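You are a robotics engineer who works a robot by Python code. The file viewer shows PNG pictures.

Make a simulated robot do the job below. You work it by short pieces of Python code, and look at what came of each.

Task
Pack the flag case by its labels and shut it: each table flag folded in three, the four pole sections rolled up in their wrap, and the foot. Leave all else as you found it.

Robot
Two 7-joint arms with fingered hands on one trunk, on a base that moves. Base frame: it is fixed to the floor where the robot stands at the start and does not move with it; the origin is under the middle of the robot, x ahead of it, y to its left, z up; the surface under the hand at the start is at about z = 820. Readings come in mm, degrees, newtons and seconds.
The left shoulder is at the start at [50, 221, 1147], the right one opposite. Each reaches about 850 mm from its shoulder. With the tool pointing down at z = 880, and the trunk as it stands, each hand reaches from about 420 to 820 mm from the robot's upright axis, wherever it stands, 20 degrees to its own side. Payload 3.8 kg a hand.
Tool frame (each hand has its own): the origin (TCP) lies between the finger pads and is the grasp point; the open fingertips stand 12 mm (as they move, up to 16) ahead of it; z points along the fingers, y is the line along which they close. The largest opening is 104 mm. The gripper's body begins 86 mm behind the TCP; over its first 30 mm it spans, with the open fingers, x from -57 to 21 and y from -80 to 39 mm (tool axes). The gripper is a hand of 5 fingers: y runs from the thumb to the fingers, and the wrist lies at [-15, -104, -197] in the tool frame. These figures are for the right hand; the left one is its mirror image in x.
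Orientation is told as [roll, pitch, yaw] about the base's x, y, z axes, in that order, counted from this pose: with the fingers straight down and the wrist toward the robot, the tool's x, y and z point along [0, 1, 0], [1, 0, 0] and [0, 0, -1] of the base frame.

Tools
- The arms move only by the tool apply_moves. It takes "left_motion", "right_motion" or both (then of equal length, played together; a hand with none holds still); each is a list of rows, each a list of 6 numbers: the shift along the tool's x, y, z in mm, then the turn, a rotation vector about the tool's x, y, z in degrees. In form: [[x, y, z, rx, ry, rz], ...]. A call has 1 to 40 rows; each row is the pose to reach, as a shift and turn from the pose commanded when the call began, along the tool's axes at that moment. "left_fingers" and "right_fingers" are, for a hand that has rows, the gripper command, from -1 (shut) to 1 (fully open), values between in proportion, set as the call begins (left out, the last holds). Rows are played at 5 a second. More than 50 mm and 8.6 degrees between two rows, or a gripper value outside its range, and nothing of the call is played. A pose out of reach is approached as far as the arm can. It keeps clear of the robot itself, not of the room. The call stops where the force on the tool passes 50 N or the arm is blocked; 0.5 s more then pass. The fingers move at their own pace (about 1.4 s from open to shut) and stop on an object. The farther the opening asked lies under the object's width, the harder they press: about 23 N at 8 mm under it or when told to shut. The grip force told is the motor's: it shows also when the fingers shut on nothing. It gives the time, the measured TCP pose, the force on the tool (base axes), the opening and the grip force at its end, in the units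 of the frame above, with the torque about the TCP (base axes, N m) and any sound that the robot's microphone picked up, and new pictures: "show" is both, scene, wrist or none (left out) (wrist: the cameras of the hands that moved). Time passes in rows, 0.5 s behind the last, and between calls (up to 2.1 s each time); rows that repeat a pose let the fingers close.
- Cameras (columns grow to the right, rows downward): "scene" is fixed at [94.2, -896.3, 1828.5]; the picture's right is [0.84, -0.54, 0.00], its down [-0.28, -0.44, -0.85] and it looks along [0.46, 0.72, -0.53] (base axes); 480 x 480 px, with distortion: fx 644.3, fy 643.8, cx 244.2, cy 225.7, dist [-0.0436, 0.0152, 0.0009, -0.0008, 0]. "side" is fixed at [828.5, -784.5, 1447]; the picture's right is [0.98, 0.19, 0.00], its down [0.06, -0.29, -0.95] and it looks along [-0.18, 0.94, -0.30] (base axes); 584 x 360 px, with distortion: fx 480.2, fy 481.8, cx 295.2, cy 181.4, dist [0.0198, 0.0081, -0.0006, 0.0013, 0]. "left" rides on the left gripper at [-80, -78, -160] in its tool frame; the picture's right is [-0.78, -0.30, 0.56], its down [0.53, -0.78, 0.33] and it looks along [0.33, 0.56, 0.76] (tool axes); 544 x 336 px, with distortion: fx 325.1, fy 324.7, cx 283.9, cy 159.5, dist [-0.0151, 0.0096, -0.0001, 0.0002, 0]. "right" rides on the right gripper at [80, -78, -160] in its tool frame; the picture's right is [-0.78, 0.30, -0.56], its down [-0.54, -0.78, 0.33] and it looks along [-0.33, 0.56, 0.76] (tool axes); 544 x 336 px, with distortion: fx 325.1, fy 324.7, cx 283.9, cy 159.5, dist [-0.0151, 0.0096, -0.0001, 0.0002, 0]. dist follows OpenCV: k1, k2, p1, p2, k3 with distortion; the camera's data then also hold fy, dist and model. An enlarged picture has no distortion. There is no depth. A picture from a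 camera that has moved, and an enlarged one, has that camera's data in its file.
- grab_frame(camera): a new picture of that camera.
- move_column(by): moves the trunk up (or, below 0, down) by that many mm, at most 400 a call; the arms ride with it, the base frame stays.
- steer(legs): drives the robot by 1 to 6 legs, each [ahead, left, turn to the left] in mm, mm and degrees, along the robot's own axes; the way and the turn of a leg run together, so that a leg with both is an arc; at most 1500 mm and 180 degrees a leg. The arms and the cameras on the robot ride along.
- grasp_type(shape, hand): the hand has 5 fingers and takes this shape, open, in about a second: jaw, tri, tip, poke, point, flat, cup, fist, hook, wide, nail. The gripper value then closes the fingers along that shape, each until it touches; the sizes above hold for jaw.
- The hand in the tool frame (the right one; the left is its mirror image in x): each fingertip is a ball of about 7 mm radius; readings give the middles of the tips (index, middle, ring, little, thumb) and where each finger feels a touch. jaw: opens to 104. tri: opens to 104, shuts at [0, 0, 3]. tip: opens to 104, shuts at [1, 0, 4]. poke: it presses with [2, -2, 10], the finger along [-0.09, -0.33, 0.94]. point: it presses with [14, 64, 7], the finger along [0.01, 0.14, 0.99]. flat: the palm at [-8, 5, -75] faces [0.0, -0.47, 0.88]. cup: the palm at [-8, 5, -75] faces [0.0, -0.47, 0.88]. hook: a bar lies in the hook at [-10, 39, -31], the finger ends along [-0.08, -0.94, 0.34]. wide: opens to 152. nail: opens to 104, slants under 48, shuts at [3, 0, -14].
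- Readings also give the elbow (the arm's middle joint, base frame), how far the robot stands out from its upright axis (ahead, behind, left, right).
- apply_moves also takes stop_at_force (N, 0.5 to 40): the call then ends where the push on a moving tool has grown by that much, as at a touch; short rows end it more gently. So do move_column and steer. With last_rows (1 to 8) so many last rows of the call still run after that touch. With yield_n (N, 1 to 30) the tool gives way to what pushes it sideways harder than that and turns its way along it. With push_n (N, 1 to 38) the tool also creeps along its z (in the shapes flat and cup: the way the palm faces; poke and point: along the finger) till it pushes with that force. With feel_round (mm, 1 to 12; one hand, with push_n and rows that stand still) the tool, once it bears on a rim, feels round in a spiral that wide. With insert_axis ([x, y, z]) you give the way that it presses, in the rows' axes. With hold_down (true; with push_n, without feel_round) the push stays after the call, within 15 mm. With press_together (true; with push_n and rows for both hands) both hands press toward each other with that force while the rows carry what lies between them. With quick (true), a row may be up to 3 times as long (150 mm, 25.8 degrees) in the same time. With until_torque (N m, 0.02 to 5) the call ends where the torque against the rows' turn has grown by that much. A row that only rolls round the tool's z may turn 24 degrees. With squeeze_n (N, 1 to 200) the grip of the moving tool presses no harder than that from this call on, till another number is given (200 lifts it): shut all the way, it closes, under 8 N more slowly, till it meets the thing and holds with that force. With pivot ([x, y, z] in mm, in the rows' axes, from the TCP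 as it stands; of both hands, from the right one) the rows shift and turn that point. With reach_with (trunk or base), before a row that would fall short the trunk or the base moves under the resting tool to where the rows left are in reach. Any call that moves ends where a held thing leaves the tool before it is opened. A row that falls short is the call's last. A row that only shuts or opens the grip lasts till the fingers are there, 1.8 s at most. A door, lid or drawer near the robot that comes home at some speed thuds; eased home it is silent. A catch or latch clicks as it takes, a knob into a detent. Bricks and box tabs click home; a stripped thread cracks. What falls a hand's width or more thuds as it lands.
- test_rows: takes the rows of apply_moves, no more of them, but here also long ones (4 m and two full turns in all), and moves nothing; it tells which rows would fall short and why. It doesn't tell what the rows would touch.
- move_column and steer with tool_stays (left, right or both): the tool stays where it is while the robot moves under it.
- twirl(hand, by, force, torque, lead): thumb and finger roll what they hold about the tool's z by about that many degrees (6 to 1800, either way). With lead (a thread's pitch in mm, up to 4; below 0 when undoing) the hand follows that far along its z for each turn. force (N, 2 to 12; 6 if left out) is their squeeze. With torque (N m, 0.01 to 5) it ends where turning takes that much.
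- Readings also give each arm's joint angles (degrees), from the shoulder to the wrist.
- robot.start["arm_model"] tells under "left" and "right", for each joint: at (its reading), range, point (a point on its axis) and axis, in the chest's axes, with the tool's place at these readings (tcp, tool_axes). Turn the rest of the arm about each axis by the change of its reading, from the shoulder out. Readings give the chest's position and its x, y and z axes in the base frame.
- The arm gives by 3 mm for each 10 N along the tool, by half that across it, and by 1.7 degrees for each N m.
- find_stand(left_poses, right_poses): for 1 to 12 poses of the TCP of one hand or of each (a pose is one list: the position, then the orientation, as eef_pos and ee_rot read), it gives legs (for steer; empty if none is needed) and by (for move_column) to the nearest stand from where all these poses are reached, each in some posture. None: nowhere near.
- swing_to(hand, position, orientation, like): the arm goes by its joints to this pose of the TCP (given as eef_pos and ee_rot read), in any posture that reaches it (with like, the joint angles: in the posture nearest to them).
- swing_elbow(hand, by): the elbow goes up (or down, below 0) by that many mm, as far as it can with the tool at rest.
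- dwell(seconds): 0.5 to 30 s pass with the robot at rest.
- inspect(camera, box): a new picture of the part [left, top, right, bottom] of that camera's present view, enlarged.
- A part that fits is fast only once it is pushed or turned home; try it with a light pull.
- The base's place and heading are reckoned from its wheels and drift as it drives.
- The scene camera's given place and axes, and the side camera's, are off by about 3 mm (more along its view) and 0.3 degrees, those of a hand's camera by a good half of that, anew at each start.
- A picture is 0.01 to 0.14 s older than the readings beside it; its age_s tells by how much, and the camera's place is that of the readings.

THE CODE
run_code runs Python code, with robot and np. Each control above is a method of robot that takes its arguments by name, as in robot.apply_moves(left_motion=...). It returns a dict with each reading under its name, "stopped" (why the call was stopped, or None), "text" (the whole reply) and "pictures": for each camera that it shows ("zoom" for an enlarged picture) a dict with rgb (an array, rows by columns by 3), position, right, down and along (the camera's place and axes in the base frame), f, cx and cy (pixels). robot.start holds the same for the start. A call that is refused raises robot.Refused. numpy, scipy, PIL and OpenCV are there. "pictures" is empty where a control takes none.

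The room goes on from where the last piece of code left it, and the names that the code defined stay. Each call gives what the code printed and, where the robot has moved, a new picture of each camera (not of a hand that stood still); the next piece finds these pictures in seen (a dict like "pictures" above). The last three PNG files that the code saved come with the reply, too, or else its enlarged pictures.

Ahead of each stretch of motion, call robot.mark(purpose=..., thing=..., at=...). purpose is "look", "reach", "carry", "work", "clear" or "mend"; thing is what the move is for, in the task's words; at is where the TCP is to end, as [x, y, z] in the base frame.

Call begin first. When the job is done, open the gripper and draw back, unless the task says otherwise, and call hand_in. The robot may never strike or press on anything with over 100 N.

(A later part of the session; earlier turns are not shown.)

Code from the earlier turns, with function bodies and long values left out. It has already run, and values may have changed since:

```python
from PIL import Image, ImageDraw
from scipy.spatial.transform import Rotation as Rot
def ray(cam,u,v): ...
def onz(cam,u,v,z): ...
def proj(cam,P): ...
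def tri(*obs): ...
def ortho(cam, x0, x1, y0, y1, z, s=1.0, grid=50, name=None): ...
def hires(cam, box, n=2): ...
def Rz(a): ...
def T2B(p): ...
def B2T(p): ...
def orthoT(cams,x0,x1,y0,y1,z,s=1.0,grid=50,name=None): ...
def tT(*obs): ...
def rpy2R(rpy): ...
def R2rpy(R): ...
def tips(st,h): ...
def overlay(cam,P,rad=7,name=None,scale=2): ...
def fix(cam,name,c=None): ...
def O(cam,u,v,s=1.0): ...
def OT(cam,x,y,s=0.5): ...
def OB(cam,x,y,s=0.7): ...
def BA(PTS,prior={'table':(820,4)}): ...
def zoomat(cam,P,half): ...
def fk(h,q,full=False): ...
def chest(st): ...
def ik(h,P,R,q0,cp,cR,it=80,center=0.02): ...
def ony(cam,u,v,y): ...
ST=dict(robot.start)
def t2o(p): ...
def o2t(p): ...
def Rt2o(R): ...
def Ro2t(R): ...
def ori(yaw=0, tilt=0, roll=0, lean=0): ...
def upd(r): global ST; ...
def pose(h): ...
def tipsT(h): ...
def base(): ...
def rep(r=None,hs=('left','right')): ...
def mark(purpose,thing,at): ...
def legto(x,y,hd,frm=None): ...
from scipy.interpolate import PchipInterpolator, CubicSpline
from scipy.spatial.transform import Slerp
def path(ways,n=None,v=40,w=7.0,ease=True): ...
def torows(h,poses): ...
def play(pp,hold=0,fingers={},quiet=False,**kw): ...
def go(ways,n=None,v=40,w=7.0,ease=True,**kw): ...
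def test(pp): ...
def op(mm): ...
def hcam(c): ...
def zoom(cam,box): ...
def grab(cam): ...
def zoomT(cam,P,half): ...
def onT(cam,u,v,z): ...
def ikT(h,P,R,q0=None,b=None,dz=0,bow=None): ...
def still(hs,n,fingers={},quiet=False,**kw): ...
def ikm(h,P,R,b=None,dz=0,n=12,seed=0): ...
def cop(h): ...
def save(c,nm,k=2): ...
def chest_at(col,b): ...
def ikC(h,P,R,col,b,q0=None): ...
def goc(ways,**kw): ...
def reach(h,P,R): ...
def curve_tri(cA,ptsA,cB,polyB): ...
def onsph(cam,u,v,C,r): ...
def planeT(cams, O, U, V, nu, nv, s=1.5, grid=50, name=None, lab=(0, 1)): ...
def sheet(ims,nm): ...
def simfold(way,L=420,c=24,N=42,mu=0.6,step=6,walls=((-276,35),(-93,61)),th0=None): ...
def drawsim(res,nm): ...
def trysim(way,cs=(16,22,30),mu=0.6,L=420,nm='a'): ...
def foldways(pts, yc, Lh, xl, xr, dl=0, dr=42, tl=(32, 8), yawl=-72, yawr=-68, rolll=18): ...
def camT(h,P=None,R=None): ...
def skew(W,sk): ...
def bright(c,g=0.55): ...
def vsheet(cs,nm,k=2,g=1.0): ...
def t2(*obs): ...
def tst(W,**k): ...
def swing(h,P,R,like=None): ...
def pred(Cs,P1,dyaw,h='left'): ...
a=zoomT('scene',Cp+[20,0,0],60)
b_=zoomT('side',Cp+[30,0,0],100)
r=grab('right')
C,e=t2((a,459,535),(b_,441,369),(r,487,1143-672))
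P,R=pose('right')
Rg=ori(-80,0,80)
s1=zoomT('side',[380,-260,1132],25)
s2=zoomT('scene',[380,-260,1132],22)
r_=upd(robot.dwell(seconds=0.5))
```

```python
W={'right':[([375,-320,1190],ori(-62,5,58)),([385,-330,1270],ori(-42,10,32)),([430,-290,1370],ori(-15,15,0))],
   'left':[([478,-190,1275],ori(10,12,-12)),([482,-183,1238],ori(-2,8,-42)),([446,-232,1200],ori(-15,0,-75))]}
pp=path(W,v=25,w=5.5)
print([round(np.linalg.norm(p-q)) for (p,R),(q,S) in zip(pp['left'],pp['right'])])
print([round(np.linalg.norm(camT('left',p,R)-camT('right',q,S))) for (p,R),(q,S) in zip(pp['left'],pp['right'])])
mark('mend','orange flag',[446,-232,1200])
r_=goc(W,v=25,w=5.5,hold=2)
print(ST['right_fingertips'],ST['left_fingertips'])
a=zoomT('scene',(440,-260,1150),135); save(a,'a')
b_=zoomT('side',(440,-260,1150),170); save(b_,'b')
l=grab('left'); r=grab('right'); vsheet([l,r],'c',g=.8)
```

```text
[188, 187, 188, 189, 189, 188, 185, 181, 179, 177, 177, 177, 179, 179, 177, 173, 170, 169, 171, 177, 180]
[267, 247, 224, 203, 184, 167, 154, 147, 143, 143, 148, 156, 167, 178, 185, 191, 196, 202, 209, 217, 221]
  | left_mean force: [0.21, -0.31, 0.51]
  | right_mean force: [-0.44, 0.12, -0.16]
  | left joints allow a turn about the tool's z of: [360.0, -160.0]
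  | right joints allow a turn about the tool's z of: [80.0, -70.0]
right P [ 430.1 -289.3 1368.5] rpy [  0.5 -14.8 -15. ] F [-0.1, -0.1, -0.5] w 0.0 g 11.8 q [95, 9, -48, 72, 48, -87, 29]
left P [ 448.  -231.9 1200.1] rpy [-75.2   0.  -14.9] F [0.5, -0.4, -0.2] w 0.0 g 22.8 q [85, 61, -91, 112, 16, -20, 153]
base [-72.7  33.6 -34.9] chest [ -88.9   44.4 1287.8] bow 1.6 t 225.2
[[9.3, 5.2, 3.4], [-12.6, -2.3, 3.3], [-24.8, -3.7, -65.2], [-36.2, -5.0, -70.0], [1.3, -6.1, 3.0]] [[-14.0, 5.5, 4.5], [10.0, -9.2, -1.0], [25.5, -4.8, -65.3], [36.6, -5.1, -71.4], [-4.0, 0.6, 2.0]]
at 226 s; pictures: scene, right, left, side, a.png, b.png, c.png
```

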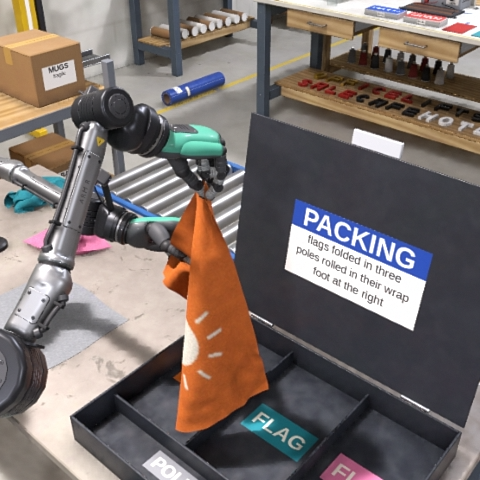

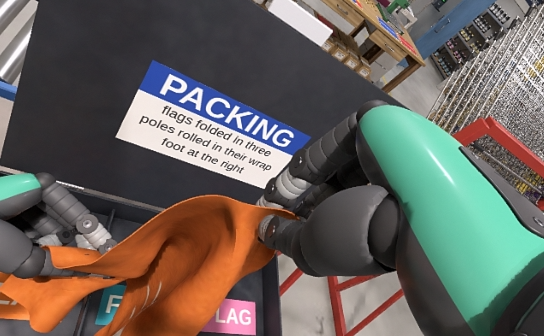

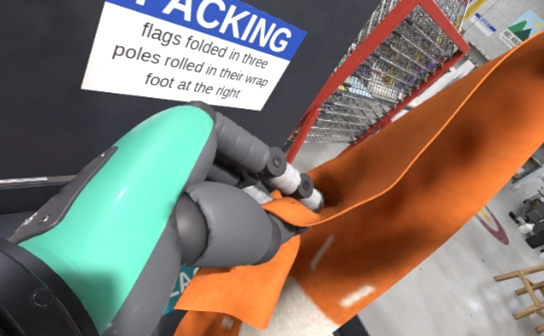

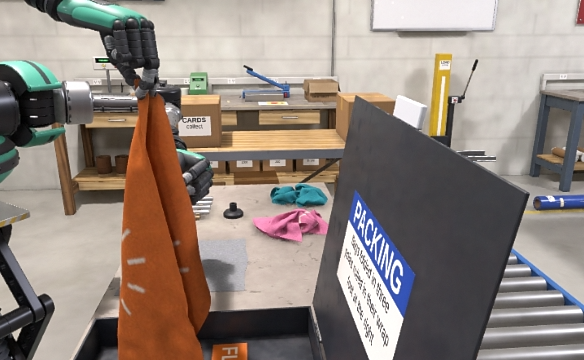

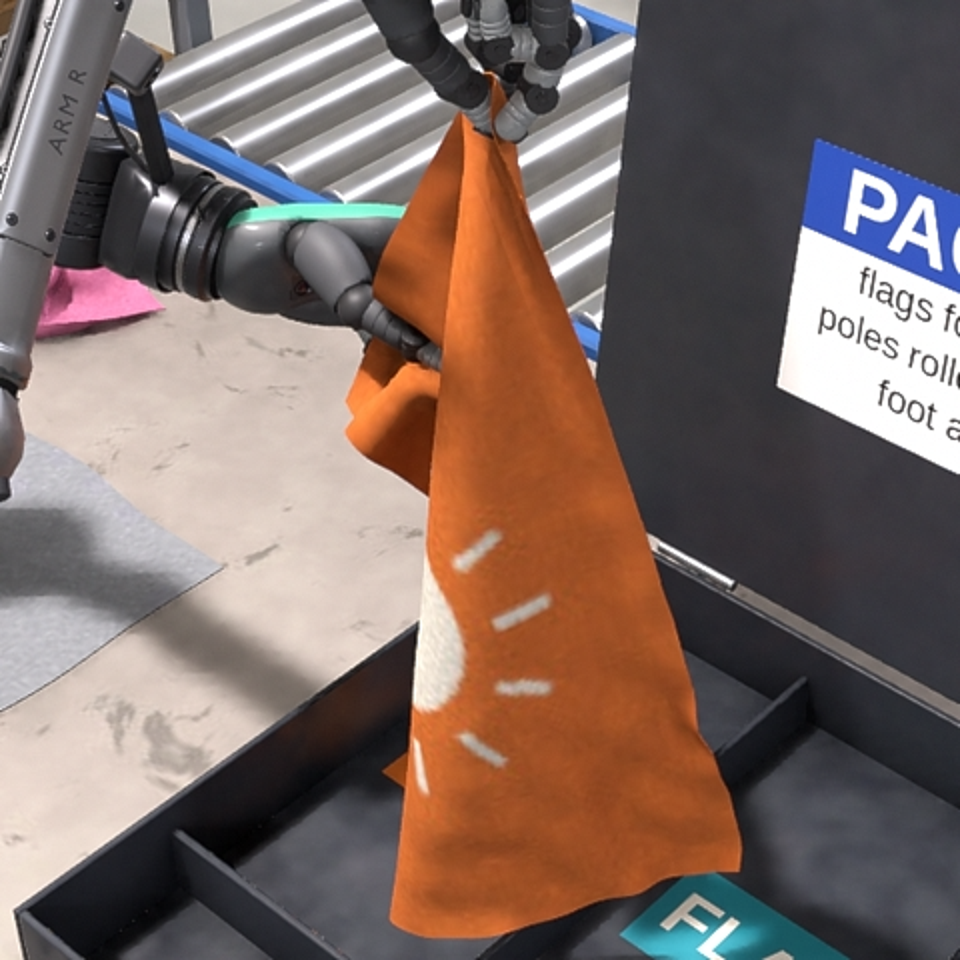

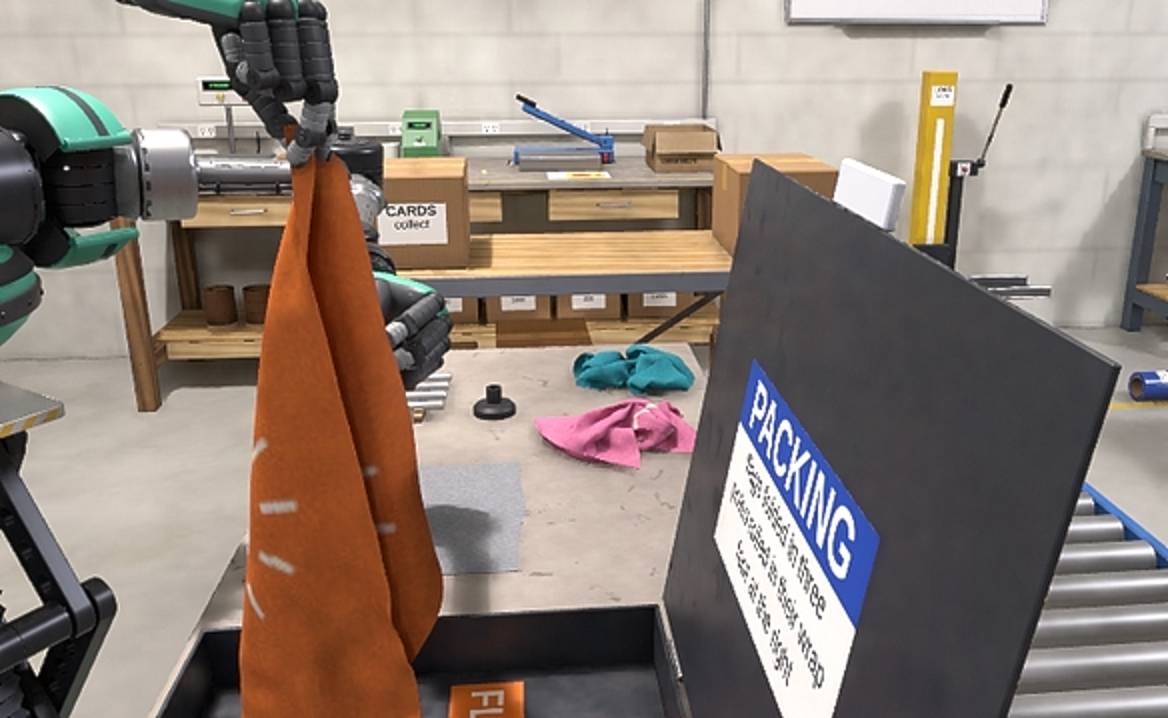

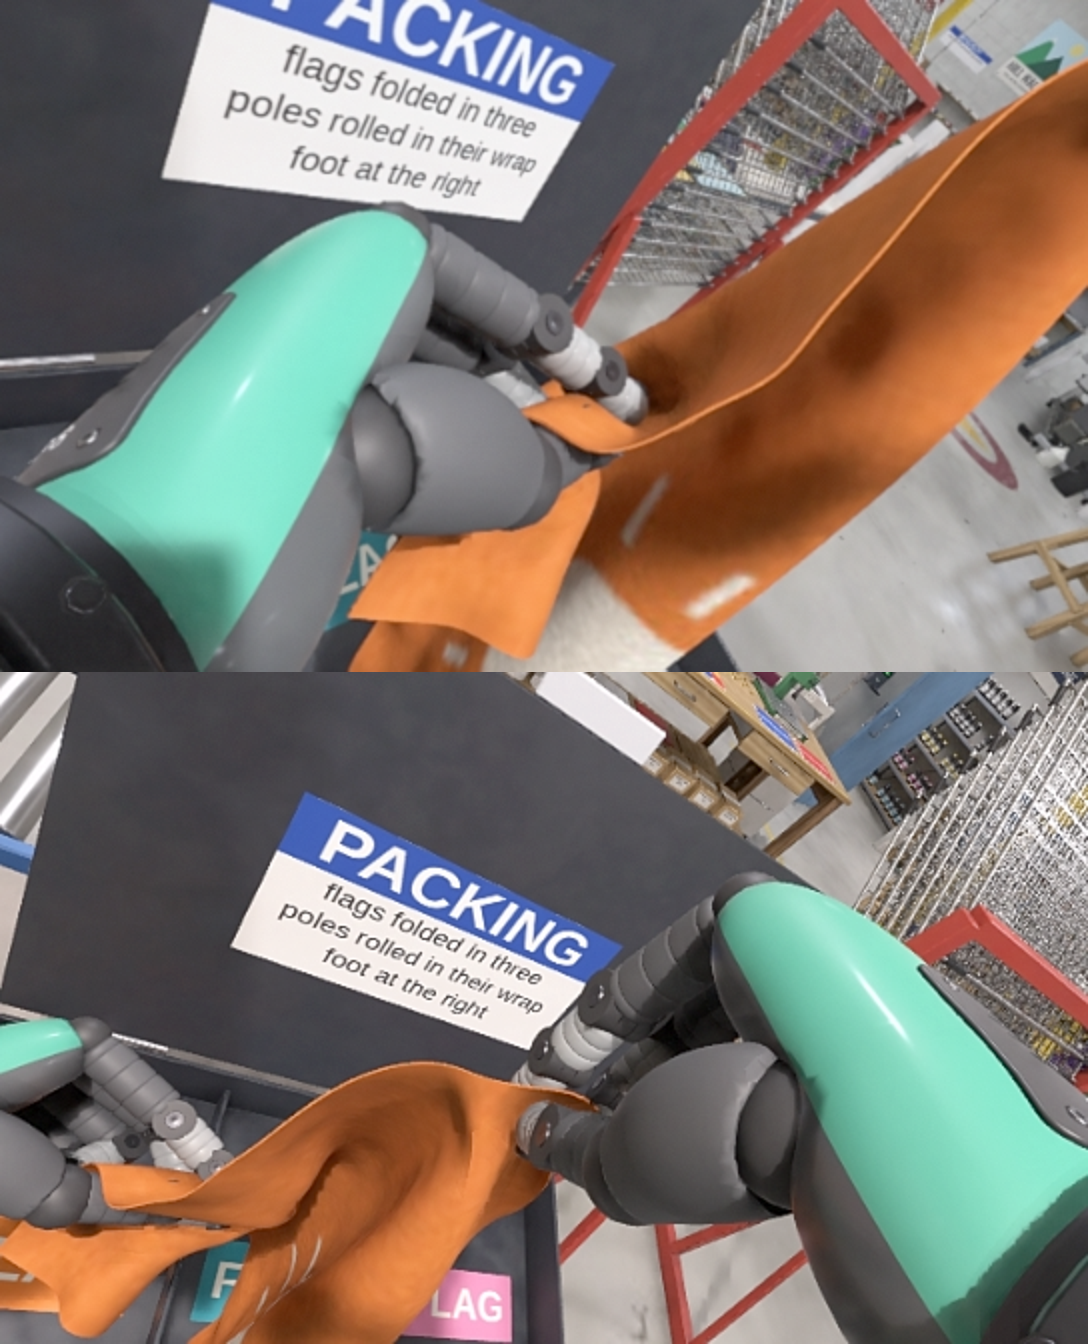

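```python
mark('mend','orange flag',[465,-150,1125])
r_=still(['left'],2,fingers={'left':op(44)},quiet=True)
r_=goc({'left':[([460,-180,1195],ori(-15,0,-76)),([472,-135,1165],ori(-15,0,-78)),([472,-135,1130],ori(-15,0,-80))]},v=22,hold=4)
print(ST['right_fingertips'])
a=zoomT('scene',(440,-230,1150),90); save(a,'a')
b_=zoomT('side',(440,-230,1150),120); save(b_,'b')
l=grab('left'); r=grab('right'); vsheet([l,r],'c',g=.8)
```

```text
| left_mean force: [0.06, 0.02, -0.08]
  | right_mean force: [0.22, 0.24, -0.54]
  | left joints allow a turn about the tool's z of: [360.0, -10.0]
left P [ 472.  -135.5 1127. ] rpy [-79.9   0.2 -15.2] F [-0.5, -1.2, -0.8] w 44.1 g 0.0 q [35, 71, -49, 112, 2, -3, 152]
base [-72.7  33.7 -34.9] chest [ -88.8   44.6 1285.4] bow 1.6 t 230.7
[[9.3, 5.2, 3.4], [-12.6, -2.3, 3.3], [-24.8, -3.7, -65.2], [-36.2, -5.0, -70.0], [1.3, -6.1, 3.0]]
at 232 s; pictures: scene, left, side, a.png, b.png, c.png
```

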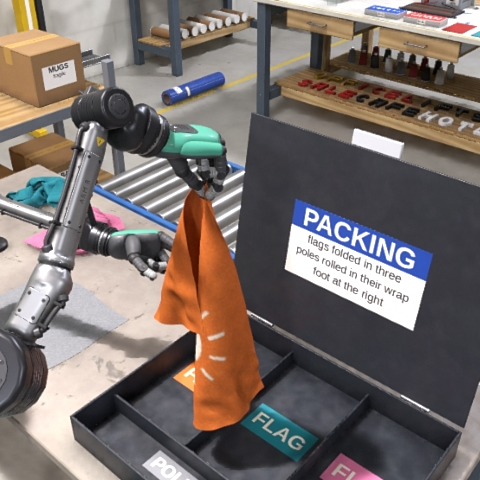

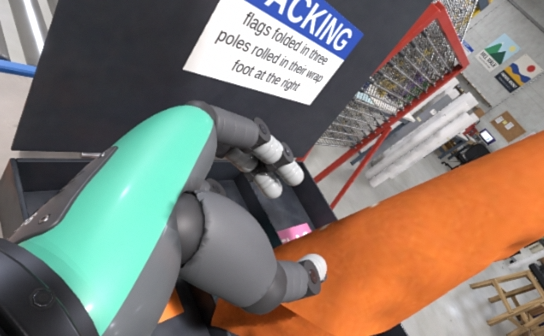

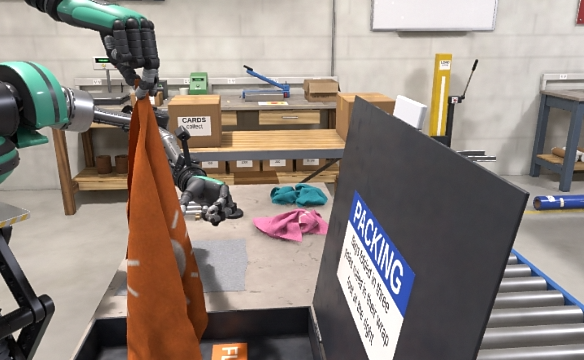

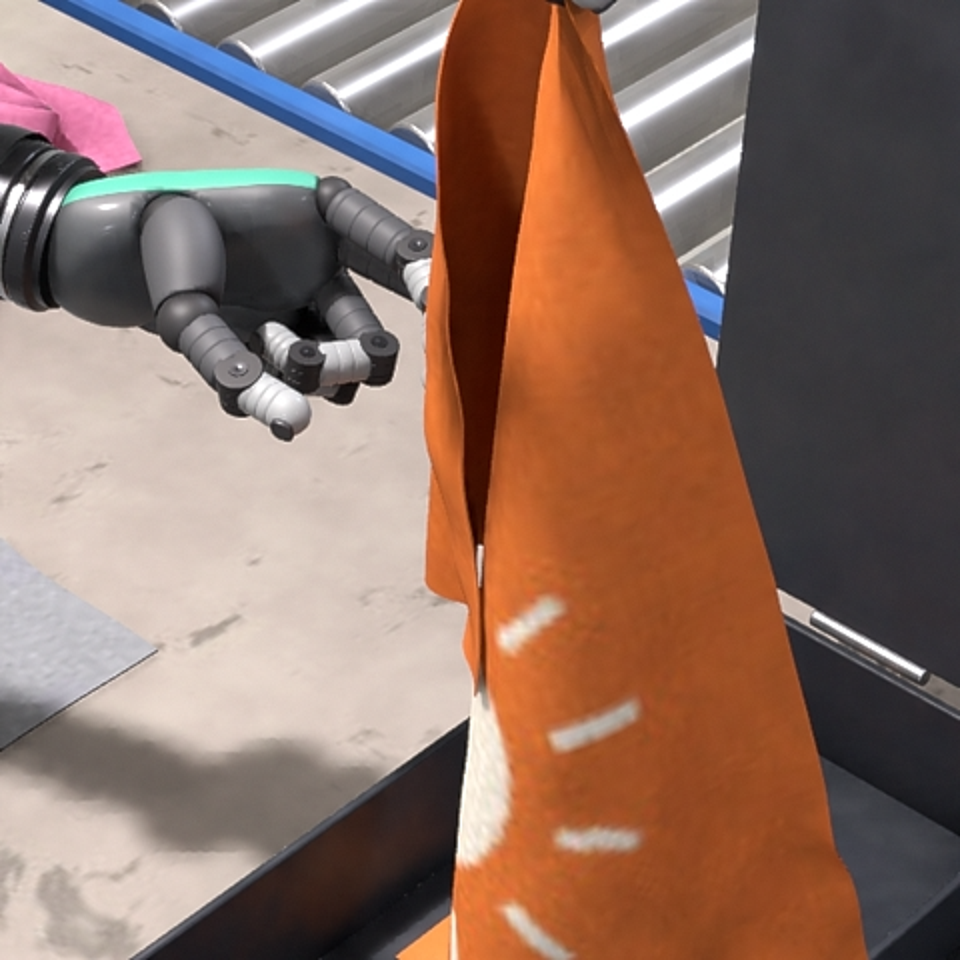

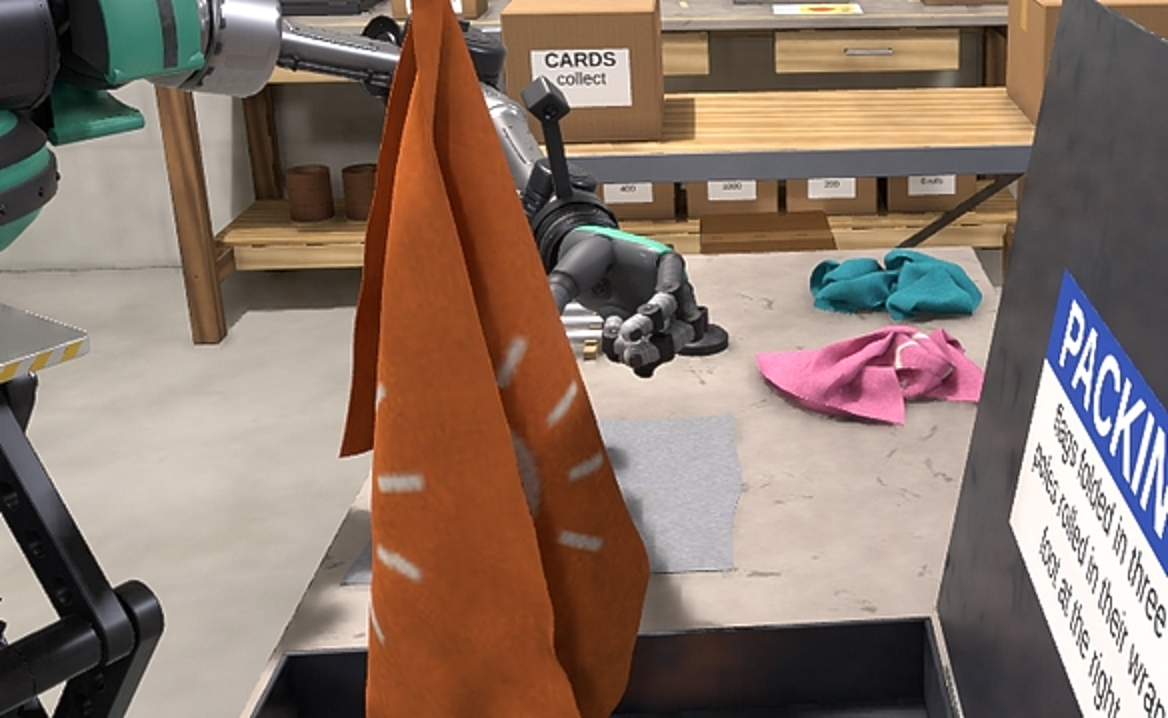

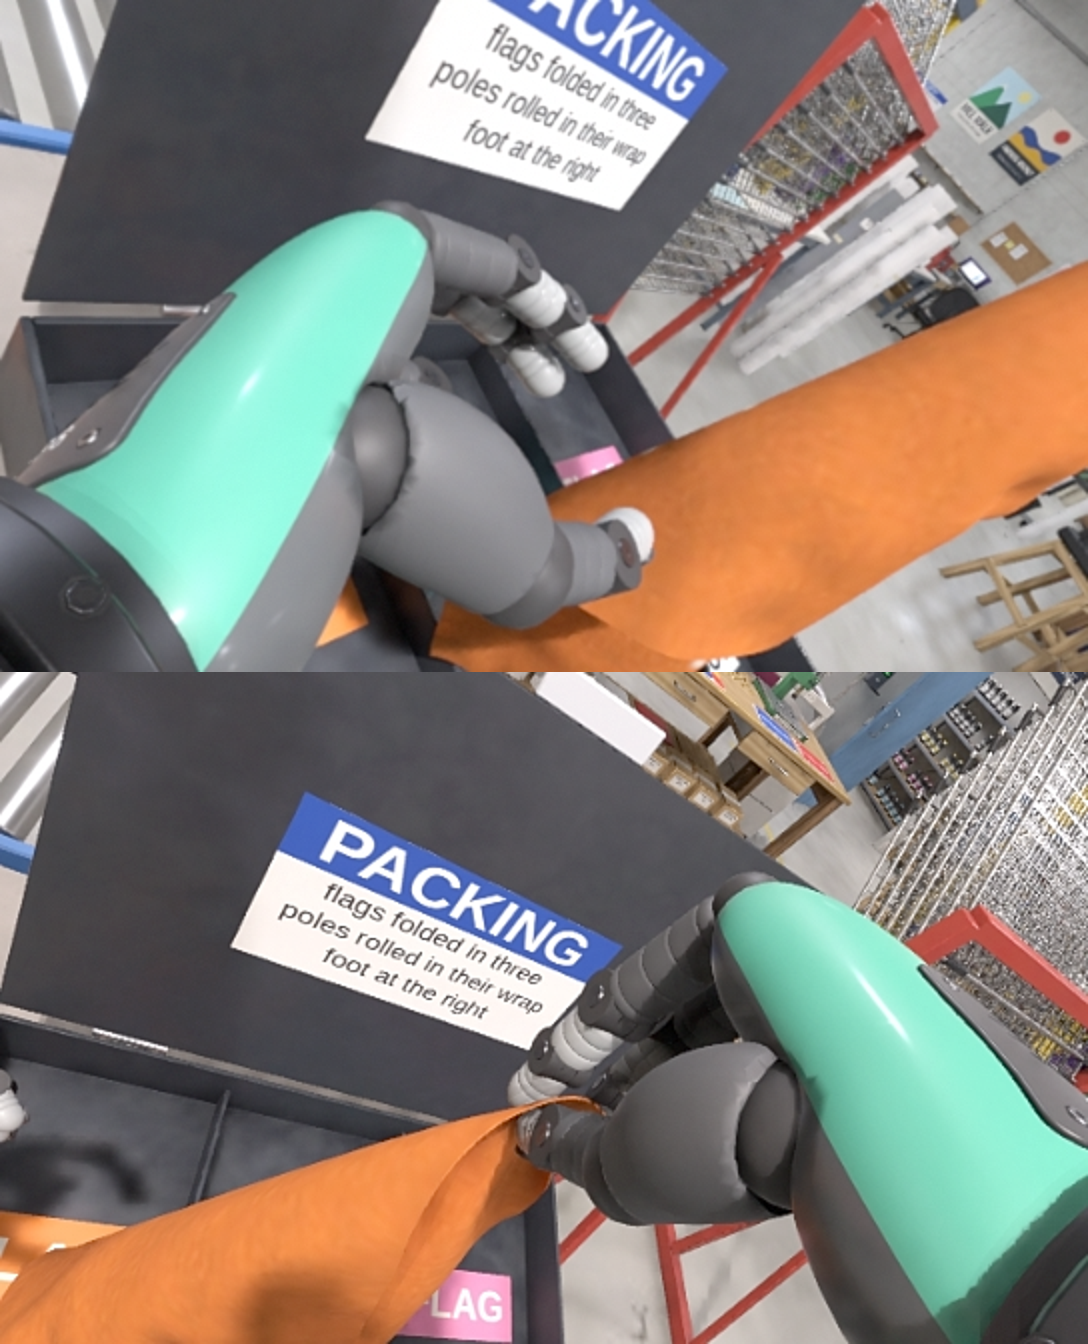

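```python
a=zoomT('scene',(420,-270,1150),90); save(a,'a')
b_=zoomT('side',(420,-270,1150),120); save(b_,'b')
l=grab('left'); r=grab('right'); vsheet([l,r],'c',g=.8)
```

```text
at 235 s; pictures: a.png, b.png, c.png
```

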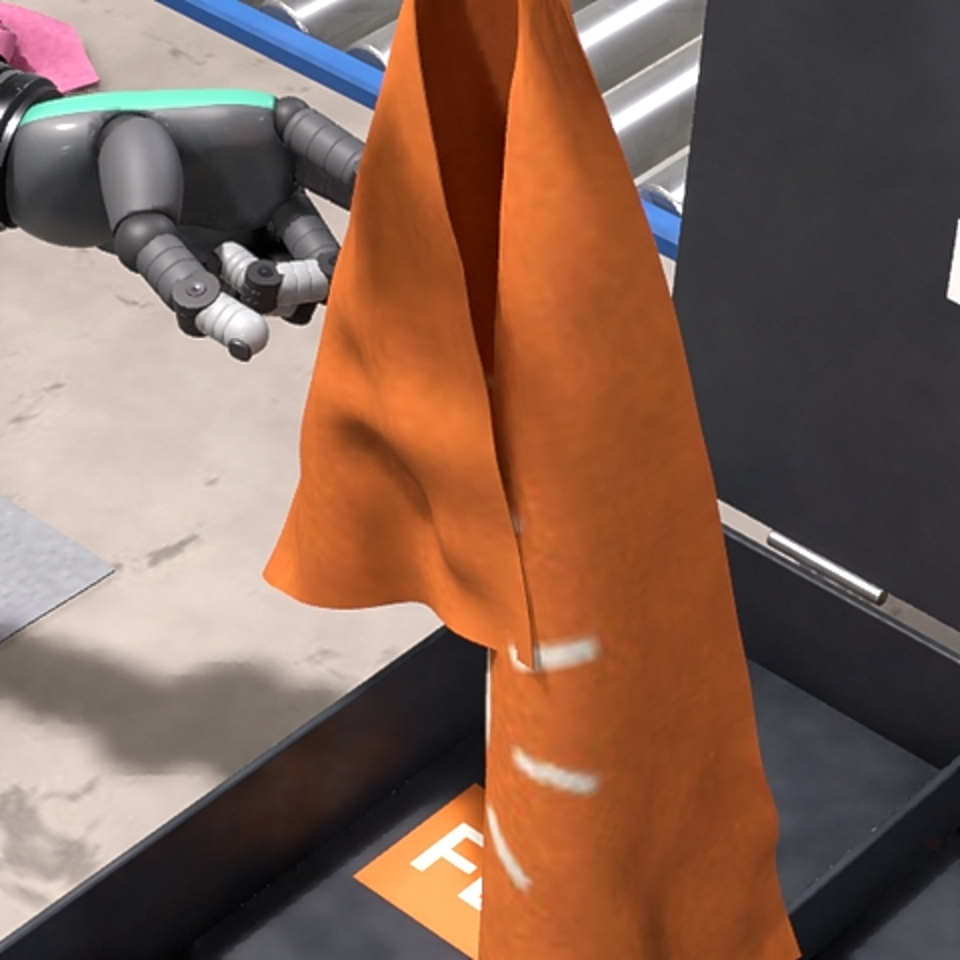

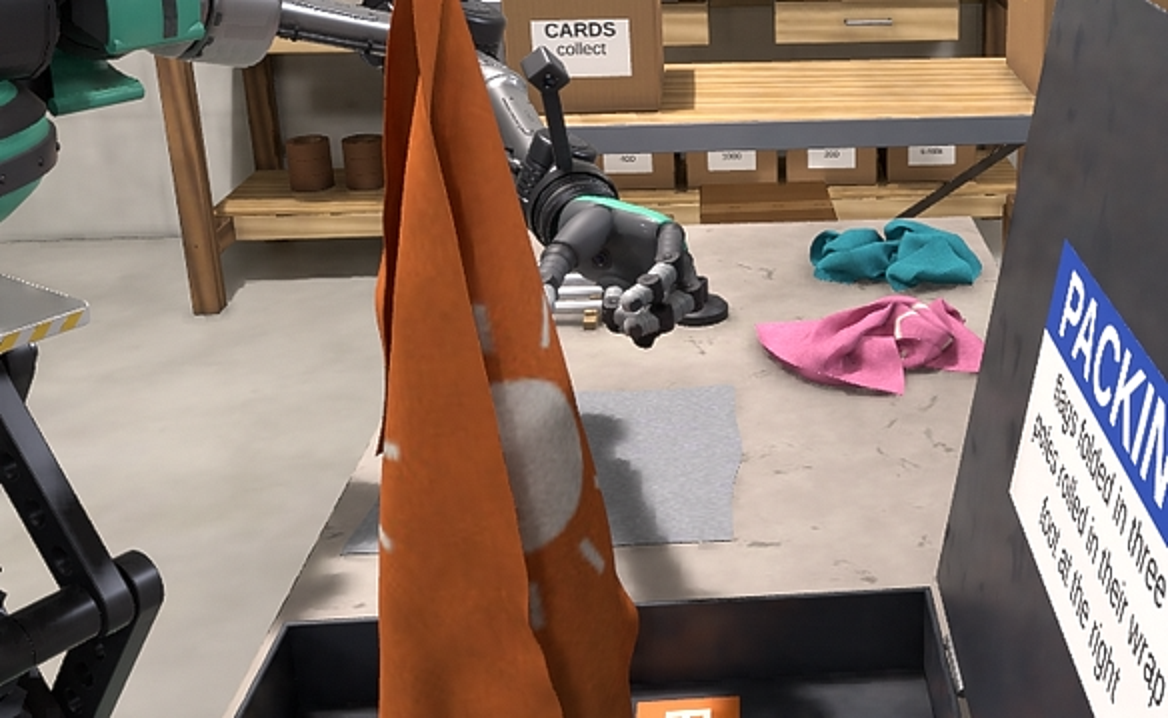

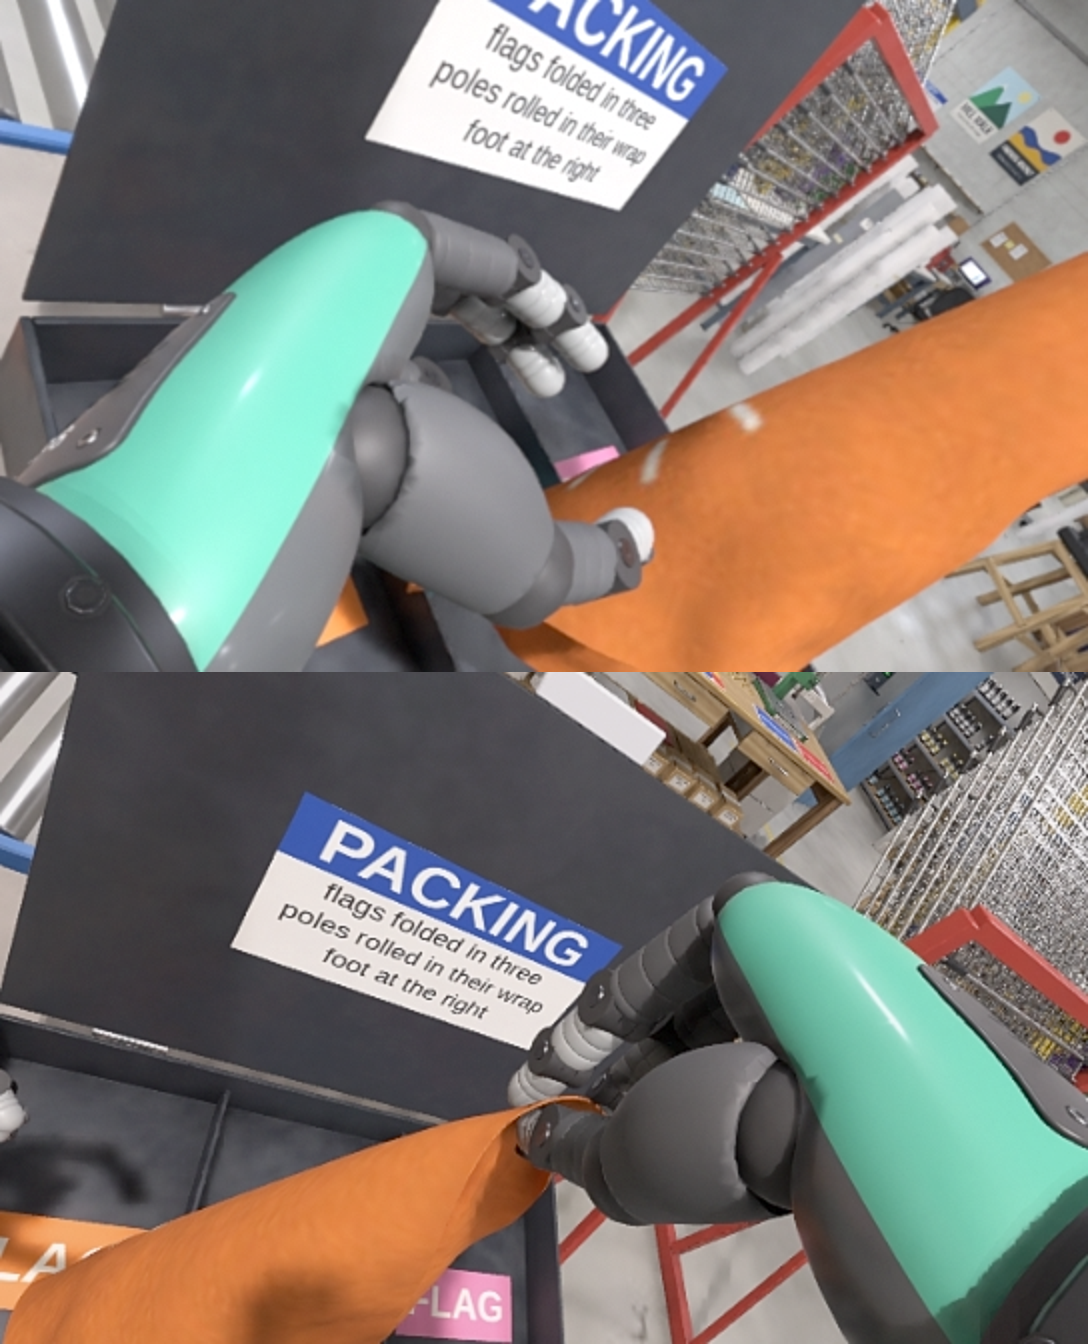

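```python
C,e=t2((a,535,668),(b_,377,456));print(C,e,np.linalg.norm(C-pose('right')[0]))
import time
class Cloth:
    def __init__(s,L=420,Wd=280,nu=19,nv=13,c=20,mu=.6,drag=3.):
        s.nu,s.nv=nu,nv;u,v=np.meshgrid(np.linspace(0,L,nu),np.linspace(0,Wd,nv),indexing='ij');s.UV=np.stack([u.ravel(),v.ravel()],1);n=nu*nv;s.n=n
        I=np.arange(n).reshape(nu,nv);T=[]
        for i in range(nu-1):
            for j in range(nv-1):
                a,b,cc,d=I[i,j],I[i+1,j],I[i+1,j+1],I[i,j+1]
                T+=[(a,b,cc),(a,cc,d)] if (i+j)%2 else [(a,b,d),(b,cc,d)]
        s.T=np.array(T);E={}
        for t in T:
            for k in range(3): E.setdefault(tuple(sorted((t[k],t[(k+1)%3]))),[]).append(t[(k+2)%3])
        s.E=np.array(list(E));s.l0=np.linalg.norm(s.UV[s.E[:,0]]-s.UV[s.E[:,1]],axis=1)
        from scipy import sparse
        m=len(s.E);s.D=sparse.csr_matrix((np.r_[np.ones(m),-np.ones(m)],(np.r_[np.arange(m),np.arange(m)],np.r_[s.E[:,0],s.E[:,1]])),shape=(m,n));s.Dt=s.D.T.tocsr()
        A=L*Wd/(nu-1)/(nv-1);Q=np.zeros((n,n));U=s.UV
        cot=lambda p,q:p@q/abs(p[0]*q[1]-p[1]*q[0])
        for (i,j),o in E.items():
            if len(o)<2: continue
            k,l_=o;e0=U[j]-U[i];c01=cot(e0,U[k]-U[i]);c02=cot(e0,U[l_]-U[i]);c03=cot(-e0,U[k]-U[j]);c04=cot(-e0,U[l_]-U[j])
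            K=np.array([c03+c04,c01+c02,-c01-c03,-c02-c04]);ix=[i,j,k,l_];Q[np.ix_(ix,ix)]+=np.outer(K,K)/A
        s.Q=sparse.csr_matrix(Q*9810*c**3/A);s.k=1.2e6;s.mu=mu;s.drag=drag;s.V=np.zeros((n,3));s.floor=lambda X:np.full(len(X),828.)
    def run(s,T,hold,dt=4e-4):
        X,V=s.X,s.V;N=int(T/dt)
        for it in range(N):
            if it%10==0: ix,Y=hold(it/N);ix2,Y2=hold(min(1,(it+10)/N));VY=(Y2-Y)/(10*dt);fl=s.floor(X)
            d=s.D@X;ln=np.sqrt((d*d).sum(1));u=d/ln[:,None];f=s.k*(ln-s.l0)+120*((s.D@V)*u).sum(1)
            F=-(s.Dt@(u*f[:,None]))-s.Q@X-s.drag*V;F[:,2]-=9810;V+=F*dt
            pen=X[:,2]+V[:,2]*dt-fl;c=pen<0
            if c.any():
                dv=np.minimum(-pen[c]/dt,-V[c,2]+200);V[c,2]+=dv;vt=np.linalg.norm(V[c,:2],axis=1)+1e-9;V[c,:2]*=np.maximum(0,1-s.mu*np.maximum(dv,0)/vt)[:,None]
            V[ix]=VY;X+=V*dt
            if it%10==9: X[ix]=Y2
        return X
def drawcloth(cs,nm,extra=[],ctr=(430,-280),sc=.75):
    S=Image.new('RGB',(400*3,400*len(cs)),'white');D=ImageDraw.Draw(S)
    for k,(X,cl) in enumerate(cs):
        G=X.reshape(cl.nu,cl.nv,3)
        for vi,f in enumerate((lambda p:(200-(p[1]-ctr[1])*sc,200-(p[0]-ctr[0])*sc),lambda p:(600-(p[1]-ctr[1])*sc*.9,390-(p[2]-820)*sc*.9),lambda p:(1000+(p[0]-ctr[0])*sc*.9,390-(p[2]-820)*sc*.9))):
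            g=lambda p:(f(p)[0],f(p)[1]+400*k)
            for i in range(cl.nu): D.line([g(p) for p in G[i]],fill=(200,200,200))
            for j in range(cl.nv): D.line([g(p) for p in G[:,j]],fill=(200,200,200))
            D.line([g(p) for p in G[0]],fill='red',width=2);D.line([g(p) for p in G[:,-1]],fill='blue',width=2);D.line([g(p) for p in G[:,0]],fill='green',width=2);D.line([g(p) for p in G[-1]],fill='black',width=2)
            x,y=g(G[0,-1]);D.ellipse([x-4,y-4,x+4,y+4],fill='red')
            for p in extra: x,y=g(p);D.ellipse([x-3,y-3,x+3,y+3],outline='magenta')
    S.save(nm+'.png')
def pinchpts(cl,P,R,sg=1):
    ix=np.array([0,1,cl.nv,cl.nv+1]);uv=cl.UV[ix]-[24,17]
    return ix,P+uv[:,:1]*R[:,2]+sg*uv[:,1:]*R[:,0]
def lerp(a,b,t):
    t=t*t*(3-2*t);return np.array(a[0],float)*(1-t)+np.array(b[0],float)*t,Slerp([0,1],Rot.from_matrix([a[1],b[1]]))(t).as_matrix()
P,R=pose('right');res=[];t0=time.time()
for c in (16,24,32):
    cl=Cloth(c=c);uv=cl.UV-[24,17];cl.X=P+uv[:,:1]*R[:,2]+uv[:,1:]*R[:,0]-R[:,1]*((uv[:,1:]/280)**2*40)
    cl.floor=lambda X:np.full(len(X),828.)
    hp=pinchpts(cl,P,R);cl.run(3.5,lambda t:hp);res.append((cl.X.copy(),cl));print(c,cl.X[cl.nv-1].round(),cl.X[-1].round(),np.abs(cl.V).max().round(),time.time()-t0)
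drawcloth(res,'a',extra=[C])
```

```text
[ 388.5 -321.5 1123.4] [0.3, 0.3] 250.37070618869228
16 [ 470. -316. 1141.] [ 378. -277.  900.] 9.0 1.3347556591033936
24 [ 498. -309. 1146.] [ 366. -298.  902.] 8.0 2.312190294265747
32 [ 475. -326. 1143.] [ 338. -243.  906.] 19.0 3.2295236587524414
at 235 s; pictures: a.png
```

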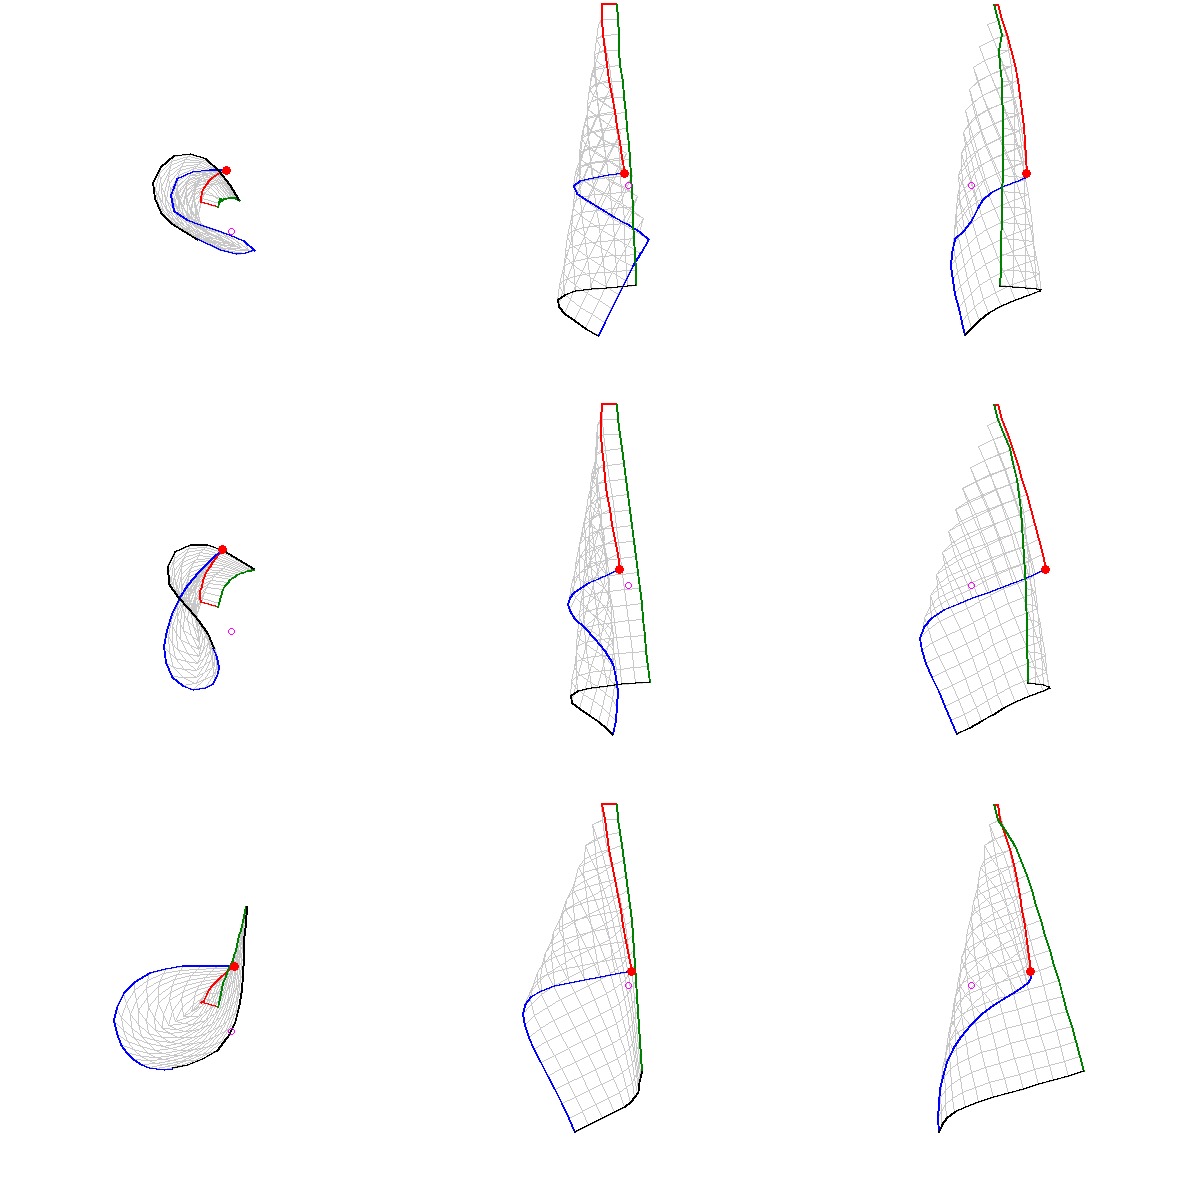

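```python
import copy
P,R=pose('right')
def mk(c,amp=160):
    cl=Cloth(c=c,drag=6.);uv=cl.UV-[24,17]
    # start as a cone that opens toward the thumb side
    rr=np.linalg.norm(cl.UV,axis=1);ph=np.arctan2(cl.UV[:,1],cl.UV[:,0]+1e-9)
    sa=.27;az=(ph-np.pi/4)/sa;Y=np.array([R[0,1],R[1,1],0]);Y/=np.linalg.norm(Y);Xh=np.cross([0,0,1],Y)
    cl.X=P+[0,0,25]+rr[:,None]*(sa*(np.cos(az)[:,None]*Y+np.sin(az)[:,None]*Xh)+np.sqrt(1-sa*sa)*np.array([0,0,-1]))
    ix,Yp=pinchpts(cl,P,R);X0=cl.X[ix].copy()
    cl.run(.6,lambda t:(ix,X0*(1-t)+Yp*t));cl.run(2.5,lambda t:(ix,Yp));cl.drag=3.;return cl
base_cl={c:mk(c) for c in (16,20,25)}
for c,cl in base_cl.items(): print(c,cl.X[cl.nv-1].round(),cl.X[-1].round(),cl.X[-cl.nv].round())
drawcloth([(cl.X,cl) for cl in base_cl.values()],'a',extra=[C])
a=zoomT('scene',(420,-270,1130),140); save(a,'b')
```

```text
16 [ 461. -214. 1147.] [ 376. -266.  900.] [ 421. -331.  975.]
20 [ 480. -226. 1147.] [ 372. -252.  901.] [ 433. -350.  978.]
25 [ 493. -256. 1145.] [ 368. -232.  902.] [ 454. -367.  981.]
at 236 s; pictures: a.png, b.png
```

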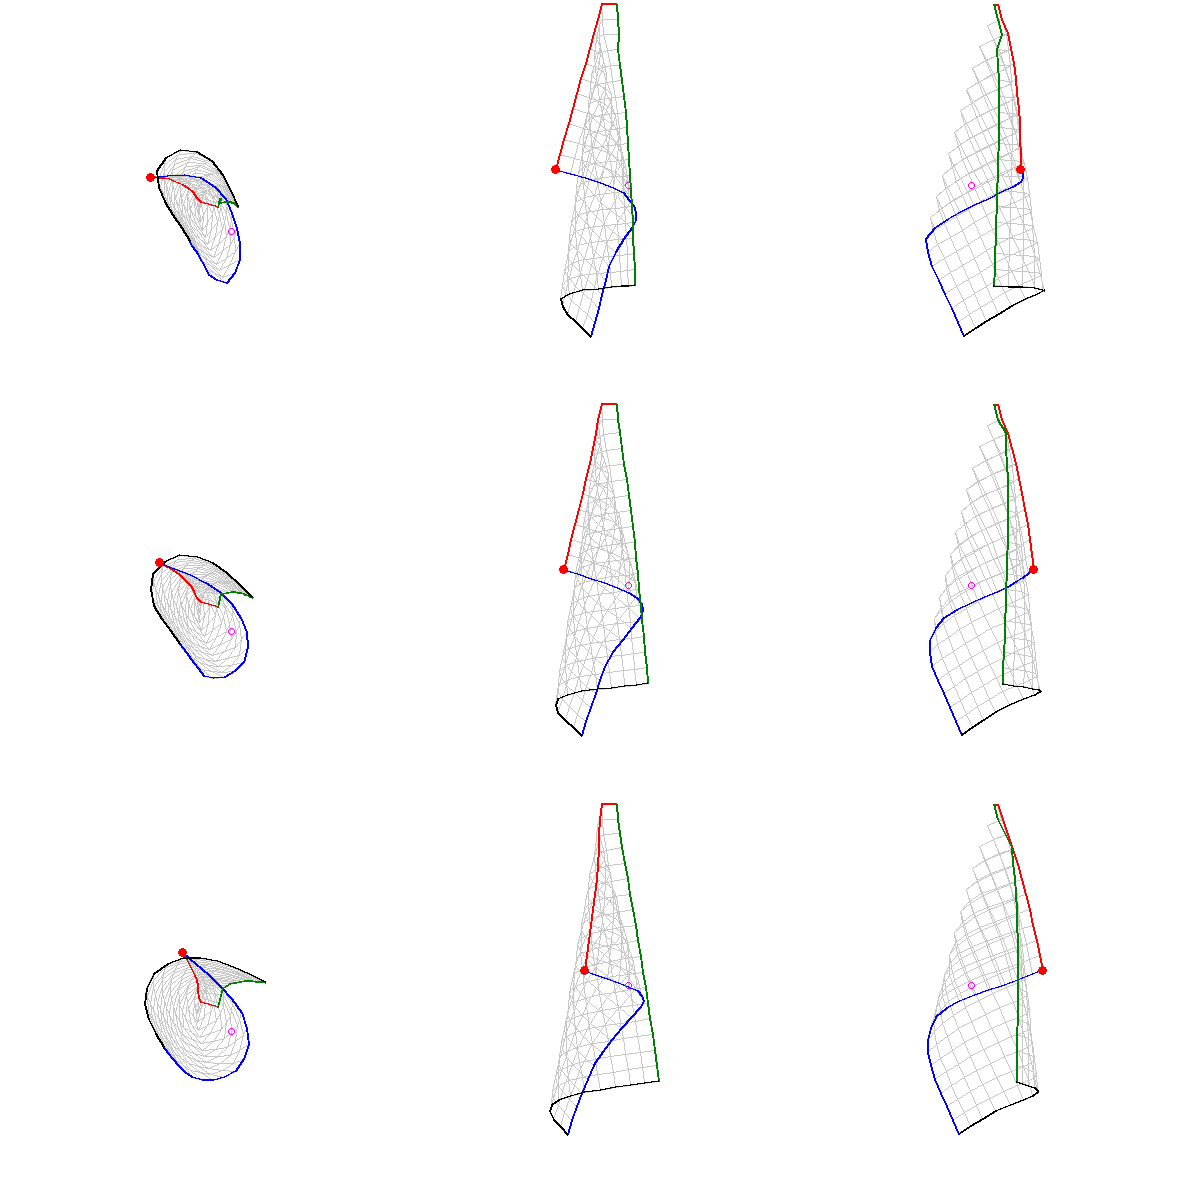

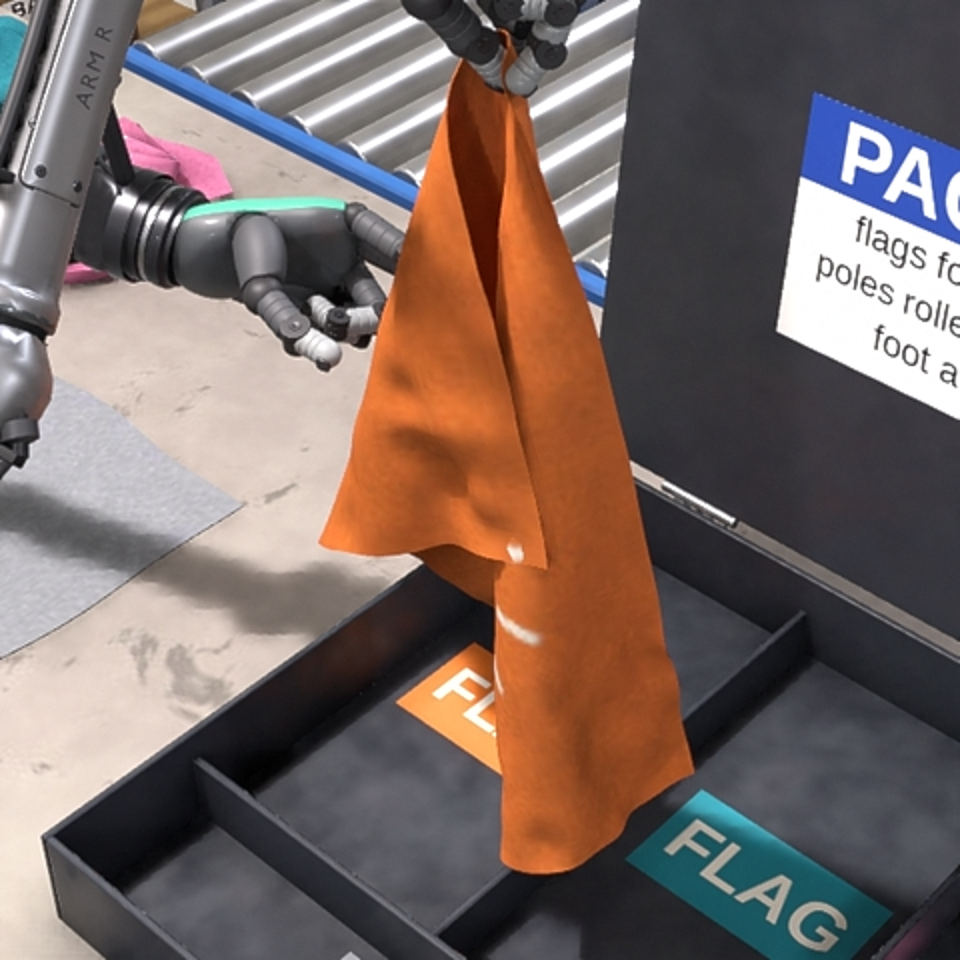

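```python
P,R=pose('right')
def mkS(c):
    cl=Cloth(c=c,drag=6.)
    rr=np.linalg.norm(cl.UV,axis=1);ph=np.arctan2(cl.UV[:,1],cl.UV[:,0]+1e-9)
    cs=np.array([[15,-65],[-15,-35],[-28,-12],[-5,5],[35,10],[48,35],[20,62],[-30,62],[-52,25],[-45,-35]],float)
    s_=np.r_[0,np.cumsum(np.linalg.norm(np.diff(cs,axis=0),axis=1))];k=(np.pi/2*260)/s_[-1];print('scale',round(k,2))
    xy=PchipInterpolator(s_/s_[-1],cs)(ph/(np.pi/2))/260*k
    cl.X=P+[0,0,25]+rr[:,None]*np.c_[xy,-np.sqrt(1-(xy**2).sum(1))]
    ix,Yp=pinchpts(cl,P,R);X0=cl.X[ix].copy()
    cl.run(.6,lambda t:(ix,X0*(1-t)+Yp*t));cl.run(2.5,lambda t:(ix,Yp));cl.drag=3.;return cl
base_cl={c:mkS(c) for c in (14,17,21)}
for c,cl in base_cl.items(): print(c,cl.X[cl.nv-1].round(),cl.X[-1].round(),cl.X[-cl.nv].round())
drawcloth([(cl.X,cl) for cl in base_cl.values()],'a',extra=[C])
a=zoomT('scene',(410,-290,1250),75); save(a,'b')
b_=zoomT('side',(410,-290,1250),95); save(bright(b_,.8),'c')
```

```text
scale 1.14
scale 1.14
scale 1.14
14 [ 457. -225. 1144.] [ 381. -252.  901.] [ 464. -378.  983.]
17 [ 467. -214. 1147.] [ 374. -264.  900.] [ 424. -337.  976.]
21 [ 482. -229. 1146.] [ 371. -250.  901.] [ 439. -355.  978.]
at 236 s; pictures: a.png, b.png, c.png
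```

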